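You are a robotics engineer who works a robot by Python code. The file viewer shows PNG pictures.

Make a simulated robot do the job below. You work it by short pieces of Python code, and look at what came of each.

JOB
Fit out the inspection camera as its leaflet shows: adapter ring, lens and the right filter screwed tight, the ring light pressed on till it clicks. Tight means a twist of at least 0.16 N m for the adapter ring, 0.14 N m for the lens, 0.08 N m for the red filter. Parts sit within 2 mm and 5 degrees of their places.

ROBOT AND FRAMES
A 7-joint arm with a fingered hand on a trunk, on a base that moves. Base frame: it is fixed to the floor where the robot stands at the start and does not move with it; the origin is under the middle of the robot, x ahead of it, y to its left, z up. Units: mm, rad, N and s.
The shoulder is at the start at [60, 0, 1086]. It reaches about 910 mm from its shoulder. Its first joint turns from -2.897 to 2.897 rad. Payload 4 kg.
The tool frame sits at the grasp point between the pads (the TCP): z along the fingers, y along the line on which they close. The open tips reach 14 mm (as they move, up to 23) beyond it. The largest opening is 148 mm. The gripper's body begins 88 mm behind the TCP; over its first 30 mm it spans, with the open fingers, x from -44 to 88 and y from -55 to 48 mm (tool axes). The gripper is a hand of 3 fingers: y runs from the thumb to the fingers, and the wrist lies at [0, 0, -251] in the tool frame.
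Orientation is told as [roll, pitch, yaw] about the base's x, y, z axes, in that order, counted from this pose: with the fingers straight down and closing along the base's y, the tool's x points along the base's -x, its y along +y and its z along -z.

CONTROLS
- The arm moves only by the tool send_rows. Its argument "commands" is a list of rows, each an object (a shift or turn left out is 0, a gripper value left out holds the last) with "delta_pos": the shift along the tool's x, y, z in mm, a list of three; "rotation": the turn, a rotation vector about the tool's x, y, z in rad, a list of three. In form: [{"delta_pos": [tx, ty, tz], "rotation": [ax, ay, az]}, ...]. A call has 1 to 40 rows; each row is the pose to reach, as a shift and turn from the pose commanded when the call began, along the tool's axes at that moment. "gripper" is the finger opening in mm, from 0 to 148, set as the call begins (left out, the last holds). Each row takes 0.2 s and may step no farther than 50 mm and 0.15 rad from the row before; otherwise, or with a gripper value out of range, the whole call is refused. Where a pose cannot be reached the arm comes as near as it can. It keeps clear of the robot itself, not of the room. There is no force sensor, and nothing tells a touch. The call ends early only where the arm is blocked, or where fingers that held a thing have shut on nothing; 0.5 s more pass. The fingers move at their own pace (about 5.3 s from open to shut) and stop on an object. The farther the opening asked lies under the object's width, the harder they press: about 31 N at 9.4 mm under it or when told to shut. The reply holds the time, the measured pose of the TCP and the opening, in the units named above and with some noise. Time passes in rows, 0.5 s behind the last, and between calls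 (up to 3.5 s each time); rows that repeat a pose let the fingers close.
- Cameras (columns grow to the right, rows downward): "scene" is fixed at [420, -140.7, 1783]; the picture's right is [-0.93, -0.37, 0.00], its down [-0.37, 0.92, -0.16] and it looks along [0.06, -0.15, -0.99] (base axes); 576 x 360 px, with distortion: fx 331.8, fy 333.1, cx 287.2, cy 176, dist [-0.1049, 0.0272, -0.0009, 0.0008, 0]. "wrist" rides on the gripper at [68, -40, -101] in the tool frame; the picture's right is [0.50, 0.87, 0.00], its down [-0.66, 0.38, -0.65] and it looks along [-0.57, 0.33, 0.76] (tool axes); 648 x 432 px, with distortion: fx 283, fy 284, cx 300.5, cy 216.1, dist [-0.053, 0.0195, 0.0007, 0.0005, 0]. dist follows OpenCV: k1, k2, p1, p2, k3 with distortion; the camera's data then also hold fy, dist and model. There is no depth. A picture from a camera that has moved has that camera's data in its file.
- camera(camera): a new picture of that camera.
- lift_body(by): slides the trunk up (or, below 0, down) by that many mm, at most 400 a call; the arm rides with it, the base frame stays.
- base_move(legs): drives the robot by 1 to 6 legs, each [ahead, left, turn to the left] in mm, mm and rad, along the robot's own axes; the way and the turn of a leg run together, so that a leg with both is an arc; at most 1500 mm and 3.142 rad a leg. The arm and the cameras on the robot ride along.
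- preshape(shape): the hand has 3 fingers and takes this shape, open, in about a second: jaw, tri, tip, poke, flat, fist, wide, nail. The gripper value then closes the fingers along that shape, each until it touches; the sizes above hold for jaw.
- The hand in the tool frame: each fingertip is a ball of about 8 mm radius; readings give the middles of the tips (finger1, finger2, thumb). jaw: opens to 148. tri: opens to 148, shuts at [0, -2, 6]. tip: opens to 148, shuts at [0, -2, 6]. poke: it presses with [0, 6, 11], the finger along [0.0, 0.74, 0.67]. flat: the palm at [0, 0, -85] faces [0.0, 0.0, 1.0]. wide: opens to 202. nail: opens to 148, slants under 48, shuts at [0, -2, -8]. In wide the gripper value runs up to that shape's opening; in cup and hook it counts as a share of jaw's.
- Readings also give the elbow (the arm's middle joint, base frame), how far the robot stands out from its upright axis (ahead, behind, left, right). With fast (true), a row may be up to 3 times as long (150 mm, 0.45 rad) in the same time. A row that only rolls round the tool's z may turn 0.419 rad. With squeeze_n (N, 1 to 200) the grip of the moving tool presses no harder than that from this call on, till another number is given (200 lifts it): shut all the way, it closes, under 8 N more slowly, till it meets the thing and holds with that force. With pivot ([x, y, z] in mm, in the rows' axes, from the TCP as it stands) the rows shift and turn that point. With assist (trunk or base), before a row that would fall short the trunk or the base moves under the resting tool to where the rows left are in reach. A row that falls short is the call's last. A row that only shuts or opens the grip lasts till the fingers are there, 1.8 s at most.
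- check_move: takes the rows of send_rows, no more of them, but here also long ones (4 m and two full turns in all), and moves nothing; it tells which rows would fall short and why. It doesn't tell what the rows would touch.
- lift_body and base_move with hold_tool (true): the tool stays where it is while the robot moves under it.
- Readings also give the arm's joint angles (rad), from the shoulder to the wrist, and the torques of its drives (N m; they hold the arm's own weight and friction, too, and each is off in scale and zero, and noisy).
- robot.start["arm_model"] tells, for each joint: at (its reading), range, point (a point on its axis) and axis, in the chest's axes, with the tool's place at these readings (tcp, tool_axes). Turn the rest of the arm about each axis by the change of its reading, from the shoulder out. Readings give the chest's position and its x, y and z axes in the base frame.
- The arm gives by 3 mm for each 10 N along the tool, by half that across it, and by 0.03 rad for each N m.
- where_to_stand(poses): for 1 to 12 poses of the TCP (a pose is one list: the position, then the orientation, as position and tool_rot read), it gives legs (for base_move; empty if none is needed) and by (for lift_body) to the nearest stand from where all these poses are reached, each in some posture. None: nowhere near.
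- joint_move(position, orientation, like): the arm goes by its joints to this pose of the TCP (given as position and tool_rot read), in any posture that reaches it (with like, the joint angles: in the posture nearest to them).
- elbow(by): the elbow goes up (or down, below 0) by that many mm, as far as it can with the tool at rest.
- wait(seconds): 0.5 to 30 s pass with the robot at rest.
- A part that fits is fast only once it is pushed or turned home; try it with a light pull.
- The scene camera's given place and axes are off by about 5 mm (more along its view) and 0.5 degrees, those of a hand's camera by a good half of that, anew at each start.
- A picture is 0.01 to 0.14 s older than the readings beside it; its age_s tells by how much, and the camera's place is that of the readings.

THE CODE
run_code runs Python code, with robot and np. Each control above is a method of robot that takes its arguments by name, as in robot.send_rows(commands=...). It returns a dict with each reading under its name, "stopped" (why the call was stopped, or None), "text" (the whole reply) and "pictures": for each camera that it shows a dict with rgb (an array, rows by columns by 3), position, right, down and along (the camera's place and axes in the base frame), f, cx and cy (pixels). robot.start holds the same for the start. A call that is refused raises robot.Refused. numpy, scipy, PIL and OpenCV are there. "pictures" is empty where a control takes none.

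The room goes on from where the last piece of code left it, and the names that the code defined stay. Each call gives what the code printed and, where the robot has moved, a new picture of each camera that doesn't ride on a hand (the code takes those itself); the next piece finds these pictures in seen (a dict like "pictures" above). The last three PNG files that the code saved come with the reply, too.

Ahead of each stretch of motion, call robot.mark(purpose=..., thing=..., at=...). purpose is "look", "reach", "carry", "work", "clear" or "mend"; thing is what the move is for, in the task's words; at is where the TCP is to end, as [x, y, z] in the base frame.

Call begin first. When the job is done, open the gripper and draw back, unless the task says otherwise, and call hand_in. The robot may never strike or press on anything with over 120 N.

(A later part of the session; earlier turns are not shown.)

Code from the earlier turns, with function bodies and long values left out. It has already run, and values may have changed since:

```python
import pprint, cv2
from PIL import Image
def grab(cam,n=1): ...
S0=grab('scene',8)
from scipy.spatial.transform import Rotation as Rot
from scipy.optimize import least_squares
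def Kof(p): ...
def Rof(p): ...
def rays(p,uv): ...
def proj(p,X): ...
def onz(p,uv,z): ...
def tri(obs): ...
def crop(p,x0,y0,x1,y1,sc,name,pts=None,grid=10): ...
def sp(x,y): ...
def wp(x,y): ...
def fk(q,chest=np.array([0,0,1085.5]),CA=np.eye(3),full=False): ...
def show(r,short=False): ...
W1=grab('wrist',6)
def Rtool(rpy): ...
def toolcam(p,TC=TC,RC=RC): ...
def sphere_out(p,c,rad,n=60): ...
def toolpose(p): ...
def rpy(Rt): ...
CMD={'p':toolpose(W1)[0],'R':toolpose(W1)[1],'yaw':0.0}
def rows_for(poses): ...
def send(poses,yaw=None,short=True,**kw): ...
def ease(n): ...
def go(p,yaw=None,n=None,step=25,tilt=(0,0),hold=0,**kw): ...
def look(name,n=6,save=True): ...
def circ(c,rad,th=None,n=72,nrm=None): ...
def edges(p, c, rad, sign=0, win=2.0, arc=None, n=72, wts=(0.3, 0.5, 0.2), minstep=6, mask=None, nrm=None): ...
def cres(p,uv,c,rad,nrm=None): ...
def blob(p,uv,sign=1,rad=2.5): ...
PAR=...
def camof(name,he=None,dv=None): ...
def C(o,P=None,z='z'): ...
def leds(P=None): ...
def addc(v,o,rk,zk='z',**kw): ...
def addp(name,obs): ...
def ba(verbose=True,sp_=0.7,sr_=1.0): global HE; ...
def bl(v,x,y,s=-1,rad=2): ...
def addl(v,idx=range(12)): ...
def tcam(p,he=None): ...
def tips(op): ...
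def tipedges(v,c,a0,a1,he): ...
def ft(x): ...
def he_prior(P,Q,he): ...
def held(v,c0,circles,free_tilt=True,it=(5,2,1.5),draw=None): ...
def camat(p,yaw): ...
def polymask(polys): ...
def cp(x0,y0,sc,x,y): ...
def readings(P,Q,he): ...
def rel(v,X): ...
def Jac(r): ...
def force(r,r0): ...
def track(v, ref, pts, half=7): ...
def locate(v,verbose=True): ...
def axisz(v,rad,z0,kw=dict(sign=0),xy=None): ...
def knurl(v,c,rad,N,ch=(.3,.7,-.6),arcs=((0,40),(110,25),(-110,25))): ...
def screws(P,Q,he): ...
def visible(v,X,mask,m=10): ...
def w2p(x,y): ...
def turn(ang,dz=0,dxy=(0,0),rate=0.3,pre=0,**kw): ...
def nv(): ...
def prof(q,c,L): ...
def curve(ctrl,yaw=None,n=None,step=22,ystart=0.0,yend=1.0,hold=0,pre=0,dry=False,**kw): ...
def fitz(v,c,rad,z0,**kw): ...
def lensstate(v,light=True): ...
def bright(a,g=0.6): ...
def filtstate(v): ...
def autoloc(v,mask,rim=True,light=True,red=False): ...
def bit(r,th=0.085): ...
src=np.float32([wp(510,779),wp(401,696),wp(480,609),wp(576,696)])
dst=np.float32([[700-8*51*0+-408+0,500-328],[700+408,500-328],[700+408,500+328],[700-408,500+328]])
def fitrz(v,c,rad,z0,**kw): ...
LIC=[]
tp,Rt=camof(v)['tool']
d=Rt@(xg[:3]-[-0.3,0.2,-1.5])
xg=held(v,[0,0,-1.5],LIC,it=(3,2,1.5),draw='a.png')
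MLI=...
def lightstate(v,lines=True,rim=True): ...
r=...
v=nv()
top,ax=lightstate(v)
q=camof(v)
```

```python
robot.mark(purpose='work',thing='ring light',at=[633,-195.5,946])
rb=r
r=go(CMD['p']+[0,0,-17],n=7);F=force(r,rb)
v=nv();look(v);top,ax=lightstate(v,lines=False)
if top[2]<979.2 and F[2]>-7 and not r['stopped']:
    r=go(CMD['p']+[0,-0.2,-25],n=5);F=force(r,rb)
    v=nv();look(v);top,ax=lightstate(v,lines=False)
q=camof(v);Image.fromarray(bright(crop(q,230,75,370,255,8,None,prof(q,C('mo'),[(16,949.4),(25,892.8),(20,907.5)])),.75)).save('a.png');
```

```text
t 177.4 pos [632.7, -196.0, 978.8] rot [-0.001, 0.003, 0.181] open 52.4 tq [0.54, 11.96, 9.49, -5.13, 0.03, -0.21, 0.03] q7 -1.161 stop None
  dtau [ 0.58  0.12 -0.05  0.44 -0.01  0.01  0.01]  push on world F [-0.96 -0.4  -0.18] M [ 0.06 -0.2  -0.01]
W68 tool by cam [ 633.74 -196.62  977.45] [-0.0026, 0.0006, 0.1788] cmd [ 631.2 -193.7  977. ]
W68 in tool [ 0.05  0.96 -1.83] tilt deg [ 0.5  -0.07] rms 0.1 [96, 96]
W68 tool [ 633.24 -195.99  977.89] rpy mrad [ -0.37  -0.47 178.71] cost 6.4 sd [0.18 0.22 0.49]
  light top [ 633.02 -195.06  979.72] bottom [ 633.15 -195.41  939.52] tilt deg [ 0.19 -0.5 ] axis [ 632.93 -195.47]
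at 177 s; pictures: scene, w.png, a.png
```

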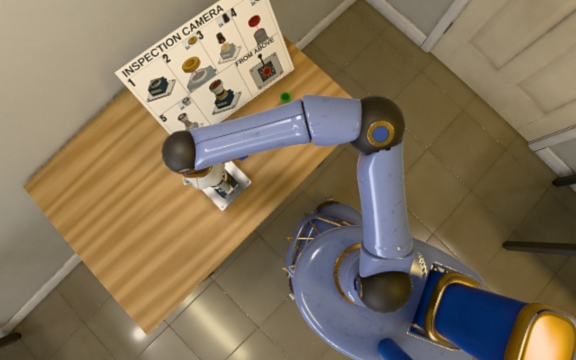

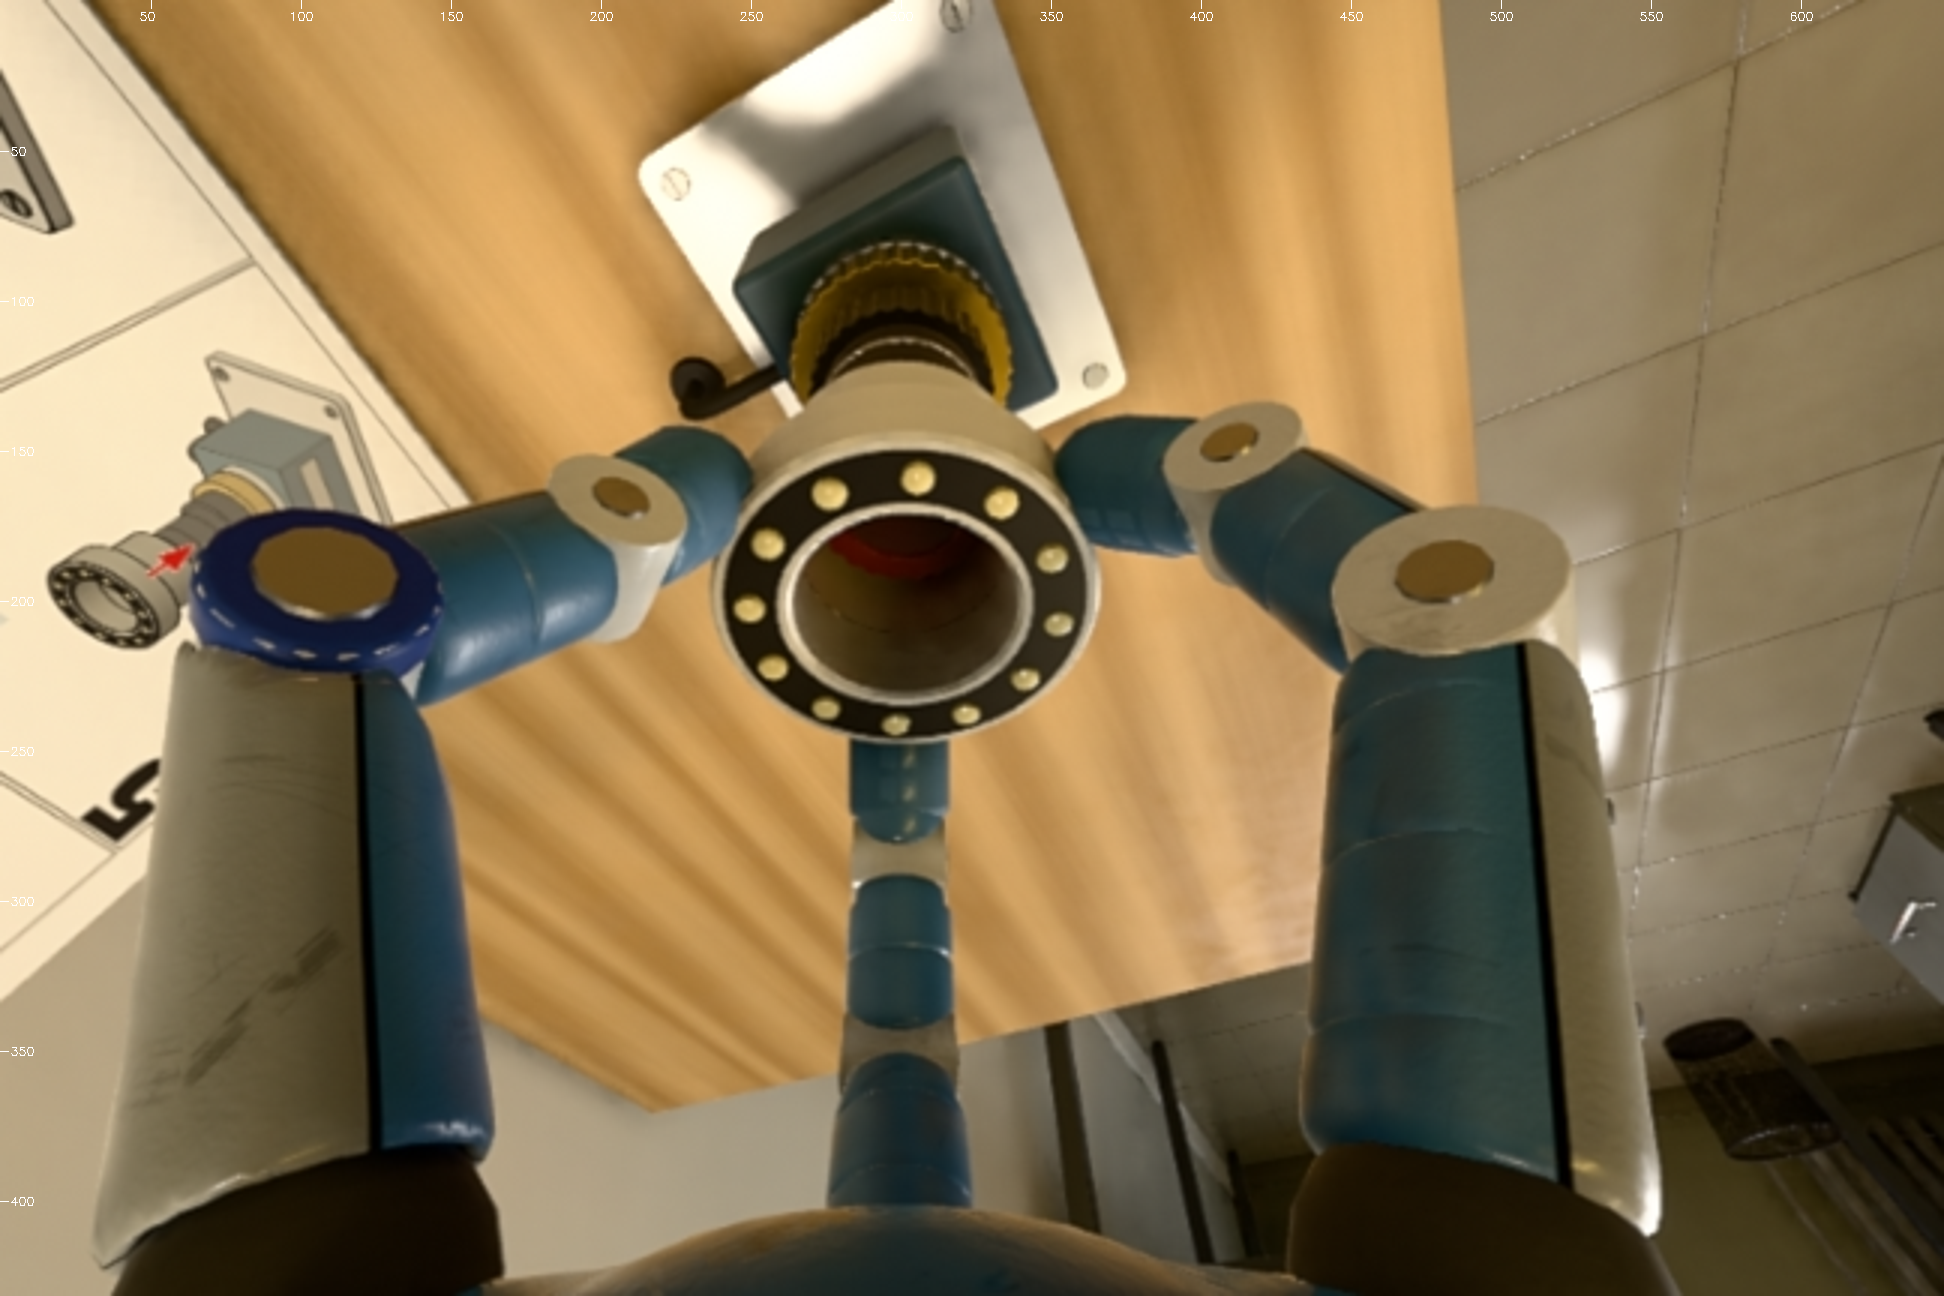

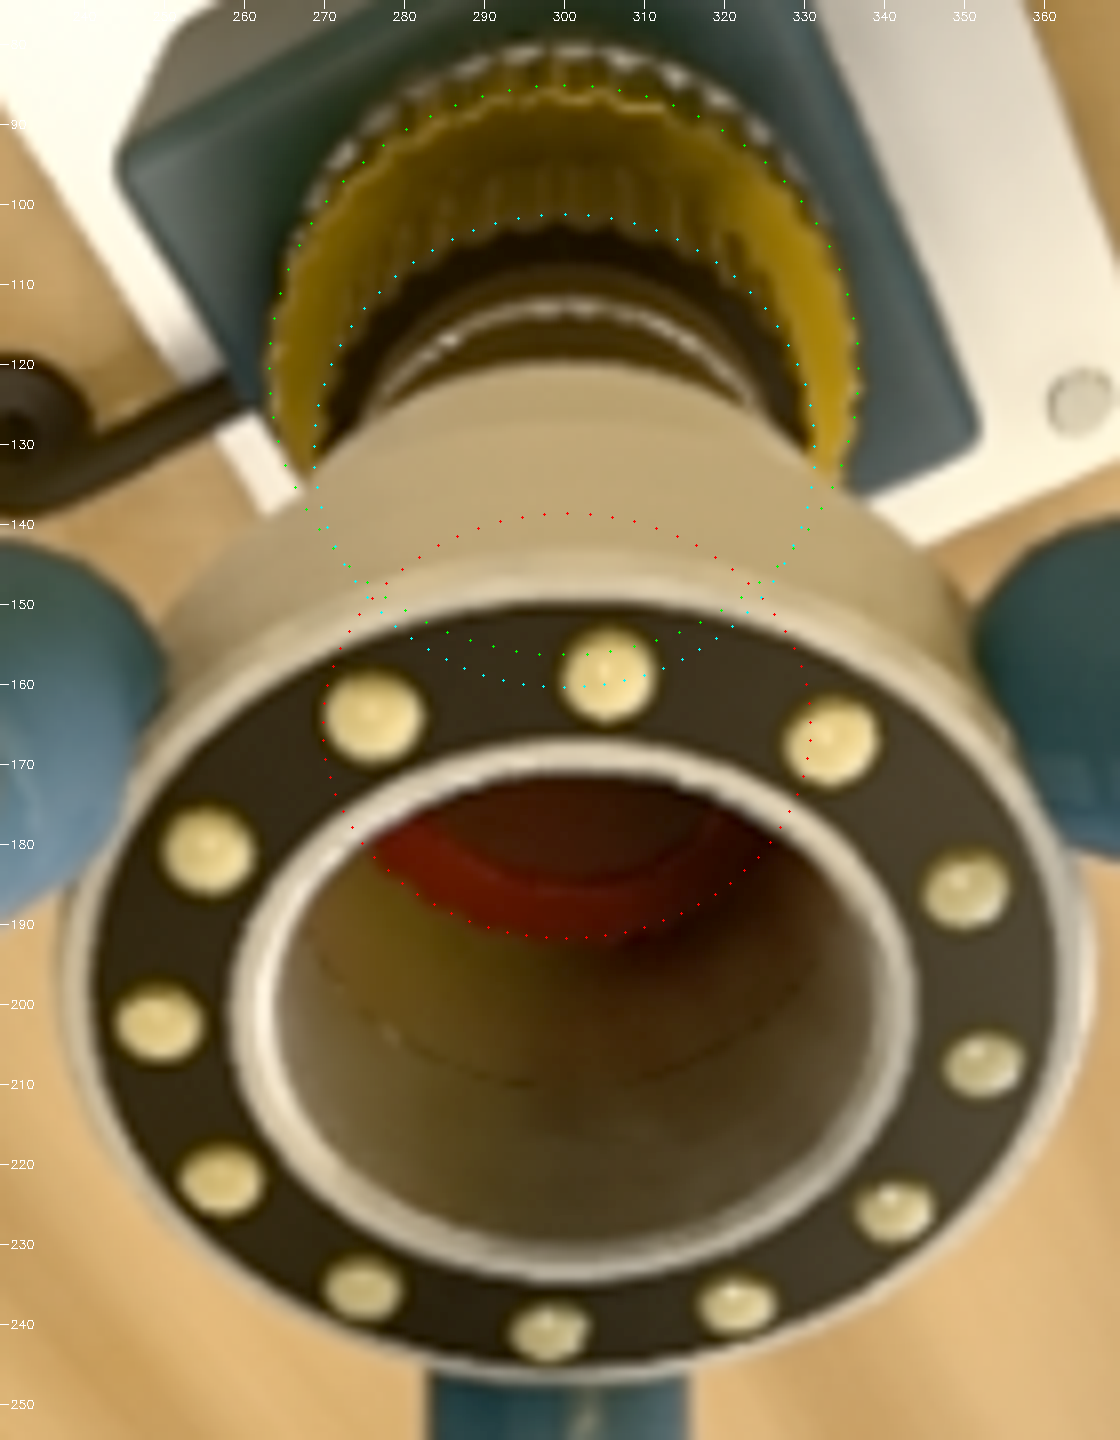

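```python
rb=r
r=go(CMD['p']+[0,-0.3,-32.5],n=8);F=force(r,rb)
v=nv();look(v);top,ax=lightstate(v,lines=False)
def relz(v):
    zf=axisz(v,PAR['red.ri'],949.4,kw=dict(sign=1,wts=(1,0,0),arc=(180,120)))[0]
    zl=axisz(v,LIC[1][0],top[2]+.5,kw=dict(sign=1,minstep=20))[0]+LIC[1][1];print('  light top over filter top %.2f'%(zl-zf))
relz(v)
q=camof(v);Image.fromarray(bright(crop(q,230,75,370,255,8,None,prof(q,C('mo'),[(16,949.4),(25,892.8),(20,908)])),.75)).save('a.png');
```

```text
t 179.2 pos [631.9, -196.4, 947.9] rot [-0.002, -0.002, 0.178] open 52.5 tq [0.61, 10.73, 7.36, -3.13, 0.24, -0.01, -0.04] q7 -1.136 stop None
  dtau [ 0.07 -1.23 -2.13  2.    0.21  0.2  -0.07]  push on world F [-2.11  0.4  -6.04] M [-0.06 -0.19  0.07]
W69 tool by cam [ 634.04 -196.96  947.29] [-0.0009, -0.0004, 0.1801] cmd [ 631.2 -194.   944.5]
W69 in tool [ 0.09  0.84 -2.27] tilt deg [ 0.09 -0.08] rms 0.1 [96, 96]
W69 tool [ 632.95 -196.22  946.97] rpy mrad [ -0.3   -1.21 181.02] cost 6.1 sd [0.18 0.16 0.54]
  light top [ 632.71 -195.4   949.24] bottom [ 632.83 -195.46  909.04] tilt deg [ 0.17 -0.08] axis [ 632.93 -195.47]
W69 z 949.59 side -0.34 r 11.35
W69 z 949.62 side -0.21 r 26.79
  light top over filter top -0.51
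at 179 s; pictures: scene, w.png, a.png
```

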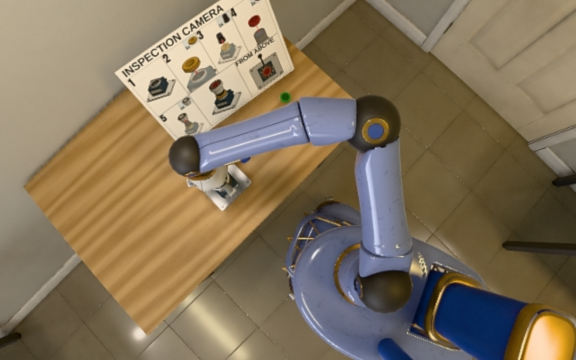

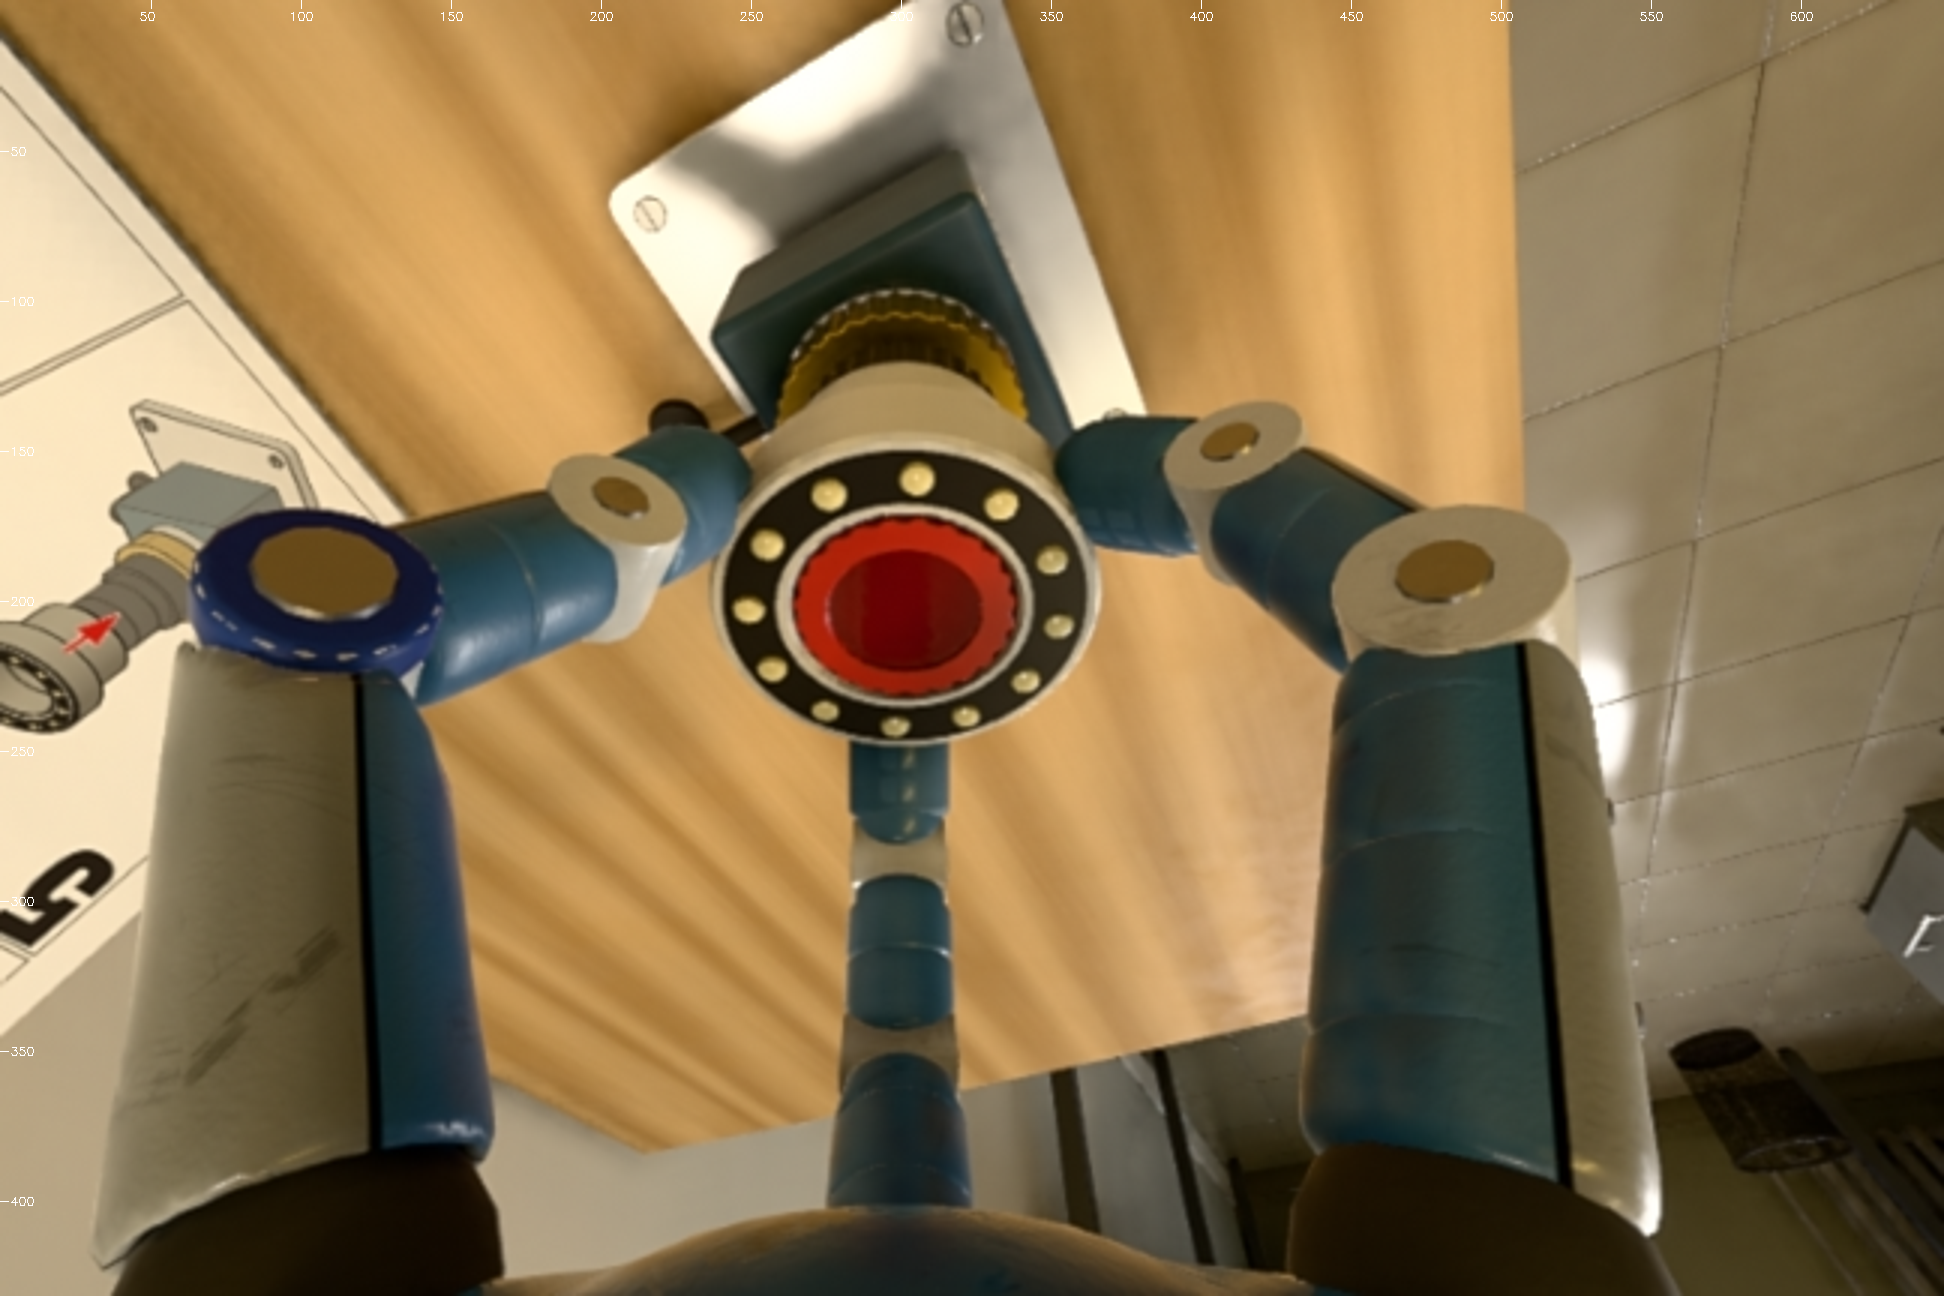

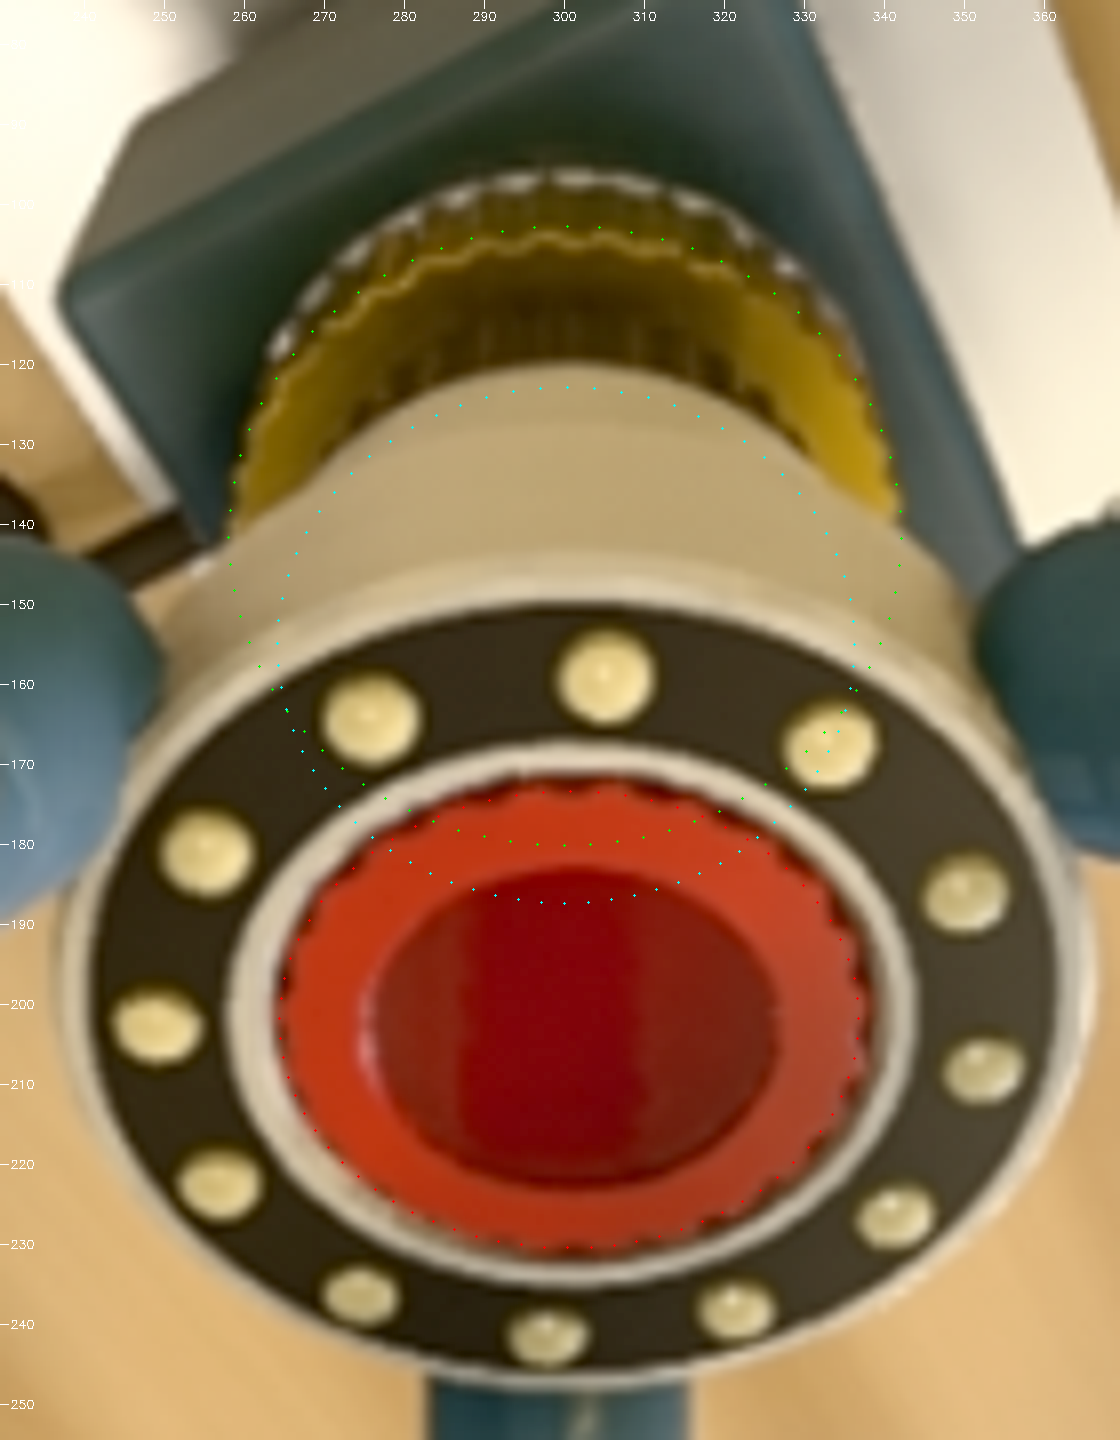

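```python
r=go(CMD['p']+[0,0,-7.5],n=4,gripper=0,squeeze_n=30);F=force(r,rb)
v=nv();look(v);top,ax=lightstate(v,lines=False);relz(v)
q=camof(v);Image.fromarray(bright(crop(q,230,75,370,255,8,None),.75)).save('a.png');
```

```text
t 180.2 pos [632.8, -195.6, 947.0] rot [-0.004, -0.003, 0.179] open 52.7 tq [-0.33, 6.54, 0.23, 0.96, 0.39, -0.29, -0.01] q7 -1.133 stop None
  dtau [-0.87 -5.42 -9.26  6.09  0.36 -0.08 -0.04]  push on world F [ -2.36   2.12 -26.97] M [-0.34 -0.34  0.03]
W70 tool by cam [ 632.85 -195.09  944.91] [-0.0035, -0.0038, 0.1796] cmd [ 631.2 -194.   937. ]
W70 in tool [ 0.14  0.82 -3.49] tilt deg [-0.12  0.13] rms 0.1 [96, 96]
W70 tool [ 633.07 -196.11  945.44] rpy mrad [ -3.63  -4.85 180.76] cost 6.5 sd [0.18 0.16 0.56]
  light top [ 632.76 -195.33  948.93] bottom [ 632.88 -195.37  908.73] tilt deg [ 0.16 -0.06] axis [ 632.93 -195.47]
W70 z 949.38 side -0.40 r 11.35
W70 z 949.41 side -0.22 r 26.75
  light top over filter top -0.51
at 180 s; pictures: scene, w.png, a.png
```

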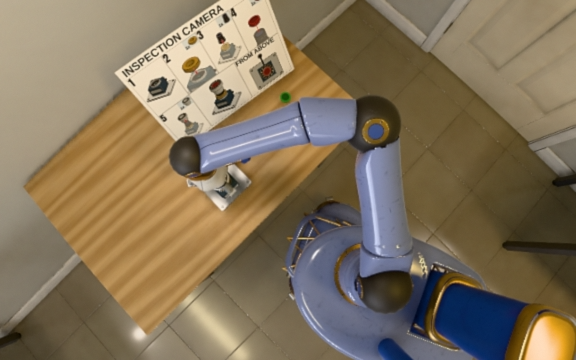

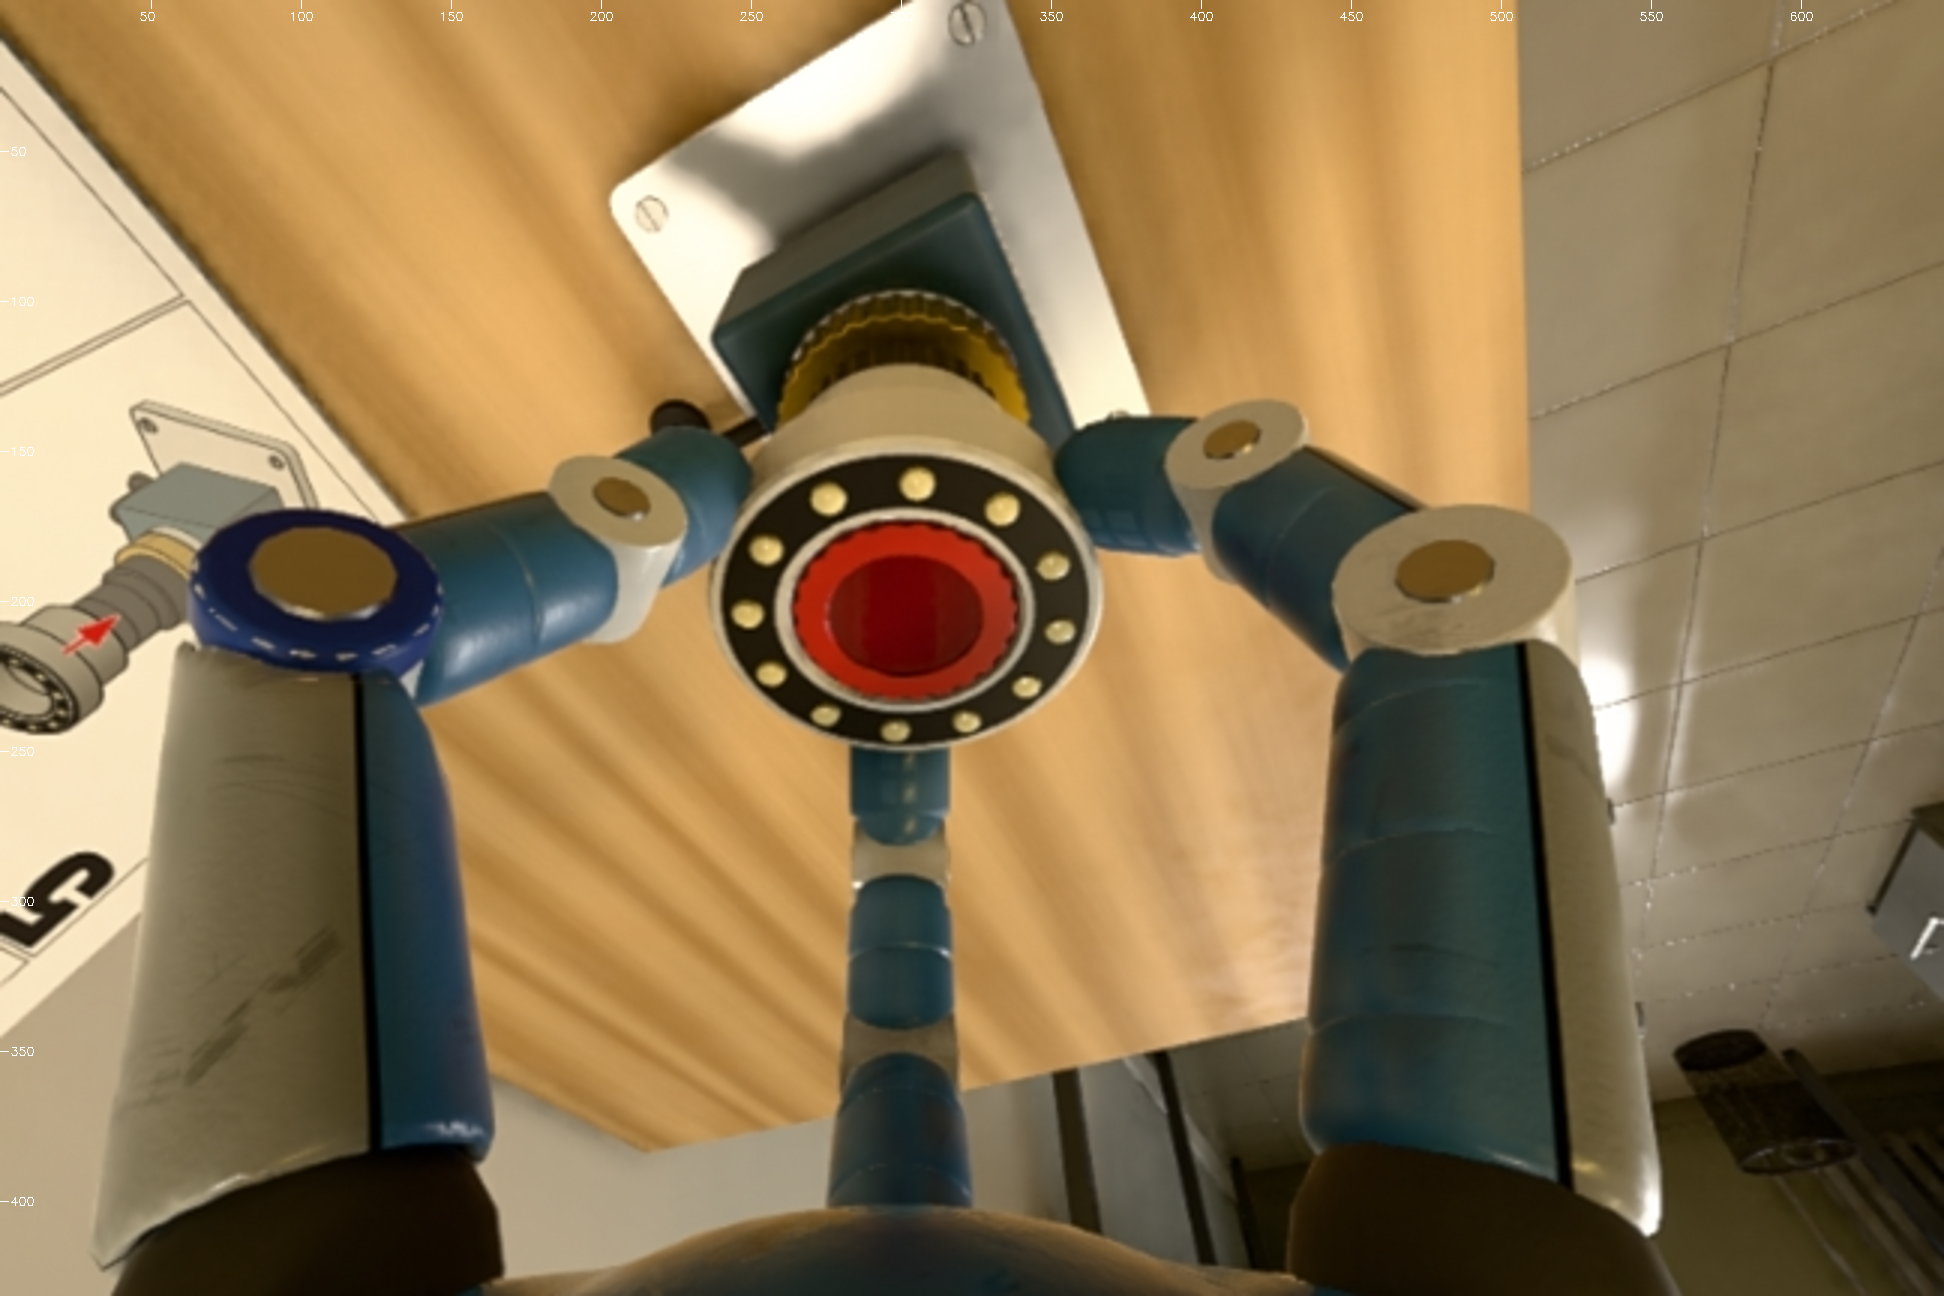

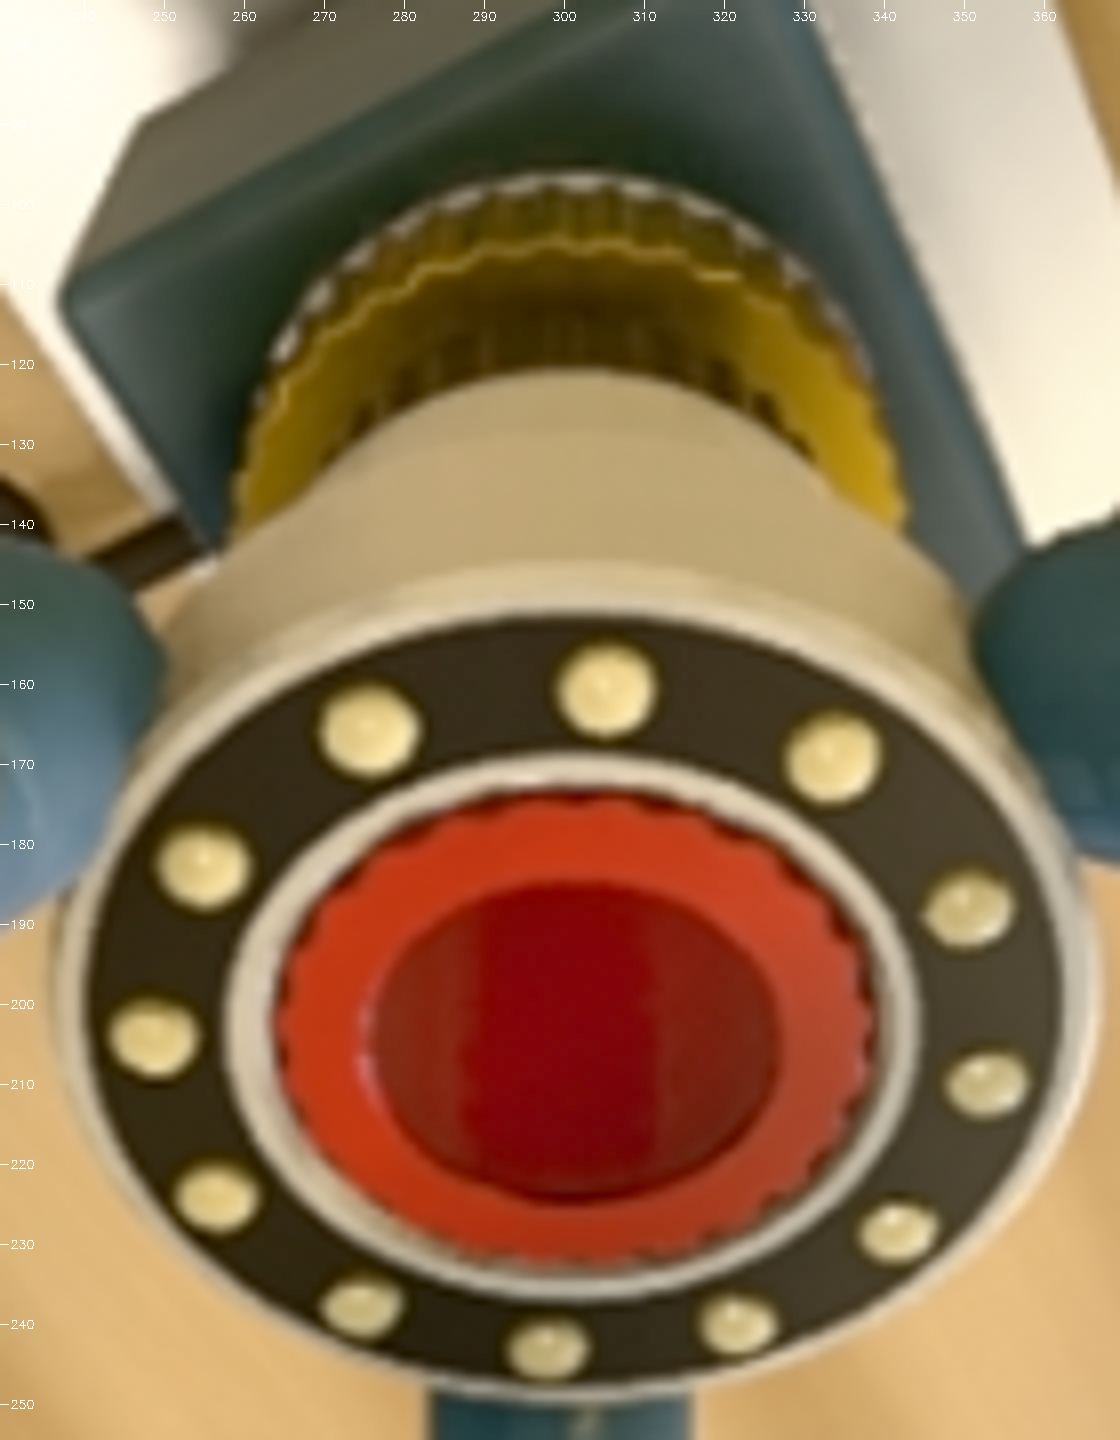

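```python
print('shoulder z',[round(fitz(w,C('mo'),16.5,908.5,sign=-1,arc=(0,40),minstep=2,n=144),1) for w in ['W45','W49','W50','W53','W56','W44']])
r=go([CMD['p'][0],CMD['p'][1],947.6],n=5);F=force(r,rb)
v=nv();look(v);top,ax=lightstate(v,lines=False);relz(v)
q=camof(v);Image.fromarray(bright(crop(q,230,75,370,255,8,None),.75)).save('a.png');
```

```text
shoulder z [np.float64(908.0), np.float64(908.1), np.float64(908.0), np.float64(908.0), np.float64(907.9), np.float64(907.7)]
t 181.4 pos [632.9, -196.5, 946.8] rot [0.001, 0.002, 0.181] open 52.7 tq [0.75, 13.14, 11.49, -5.96, 0.22, -0.08, -0.02] q7 -1.14 stop None
  dtau [ 0.21  1.18  2.   -0.83  0.19  0.13 -0.05]  push on world F [-0.78 -0.14  6.05] M [0.14 0.02 0.05]
W71 tool by cam [ 633.1  -195.83  947.27] [-0.0018, 0.0009, 0.1807] cmd [ 631.2 -194.   947.6]
W71 in tool [ 0.06  0.76 -2.2 ] tilt deg [ 0.13 -0.19] rms 0.1 [96, 96]
W71 tool [ 633.04 -195.96  946.29] rpy mrad [ -1.19  -0.08 181.75] cost 5.6 sd [0.17 0.16 0.54]
  light top [ 632.84 -195.23  948.49] bottom [ 633.   -195.34  908.29] tilt deg [ 0.23 -0.16] axis [ 632.93 -195.47]
W71 z 949.11 side -0.38 r 11.34
W71 z 949.14 side -0.25 r 26.71
  light top over filter top -0.50
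at 181 s; pictures: scene, w.png, a.png
```

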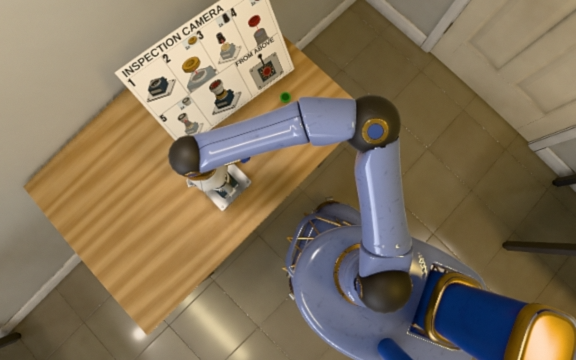

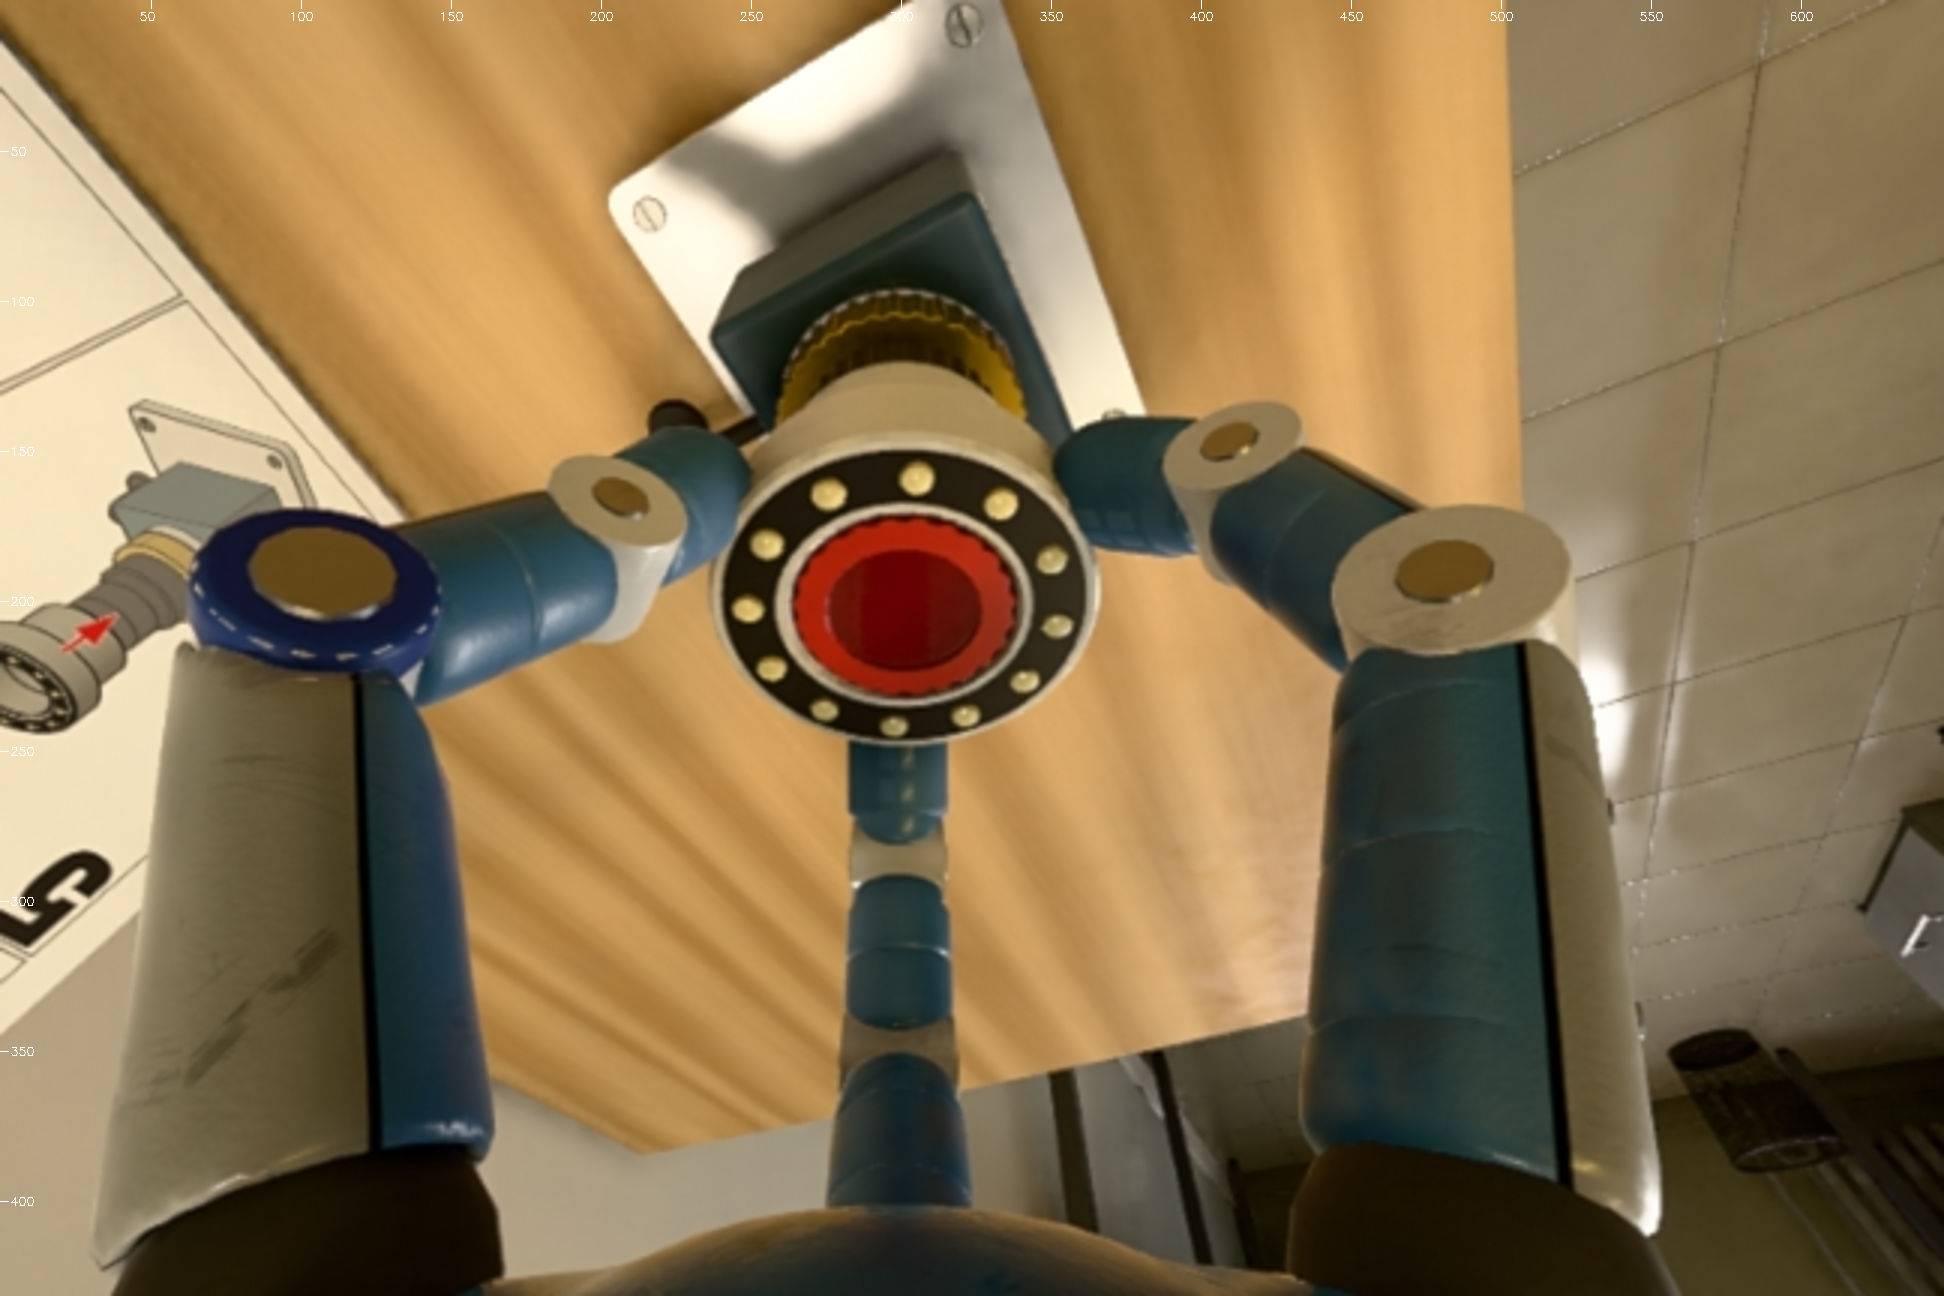

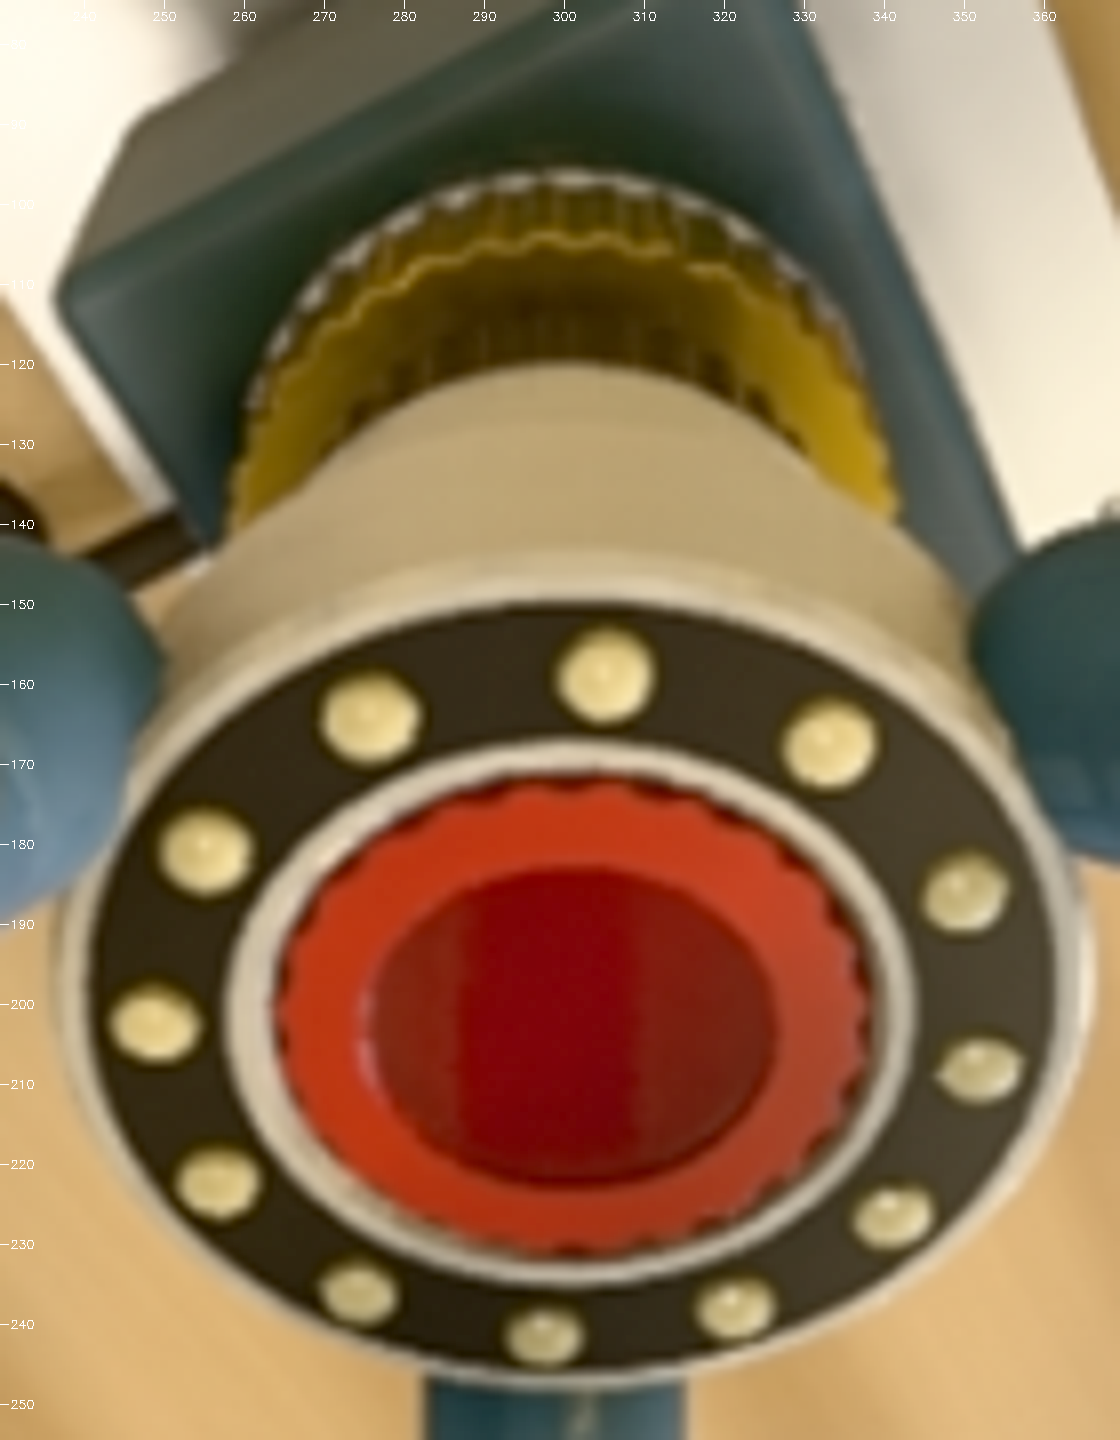

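```python
robot.mark(purpose='clear',thing='ring light',at=[490,-275,1050])
r=curve([[631.2,-194,1010],[615,-203,1045],[490,-275,1050]],pre=3,gripper=110,short=False)
v=nv();look(v)
q=camof(v);u=proj(q,[633,-195.5,900])[0].astype(int)
Image.fromarray(bright(crop(q,u[0]-70,u[1]-75,u[0]+70,u[1]+75,8,None),.8)).save('a.png')
S1=grab('scene',4)
Image.fromarray(np.hstack([crop(S0,170,60,370,240,4,None,grid=0),crop(S1,170,60,370,240,4,None,grid=0)])).save('b.png')
```

```text
time: 186.1
position: [490.9, -275.9, 1048.4]
tool_rot: [0.0, 0.0, 0.181]
opening: 106.7
shape: jaw
fingertips: [[54.0, 30.6, 6.1], [-54.1, 30.6, 5.7], [0.7, -63.1, 5.8]]
joint angles: [-1.398, -0.934, -1.255, 2.056, -0.873, 1.515, -1.351]
joint torques: [1.23, 8.73, 8.88, -6.38, 0.14, -0.02, -0.04]
elbow: [183.2, -374.5, 1294.4]
joints allow a turn about the tool's z of: [5.236, -1.92]
trunk travel left (down, up): [-521.0, 69.0]
robot x, y, heading: [129.4, -111.5, 0.003]
stands out: [428.0, 343.0, 346.0, 346.0]
chest position: [132.5, -110.2, 1085.6]
chest axes: [[1.0, 0.0018, -0.0002], [-0.0018, 1.0, 0.0], [0.0002, 0.0, 1.0]] 
stopped: None
W72 tool by cam [ 490.29 -275.96 1048.81] [0.0012, 0.0006, 0.1802] cmd [ 490. -275. 1050.]
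at 186 s; pictures: scene, w.png, a.png, b.png
```

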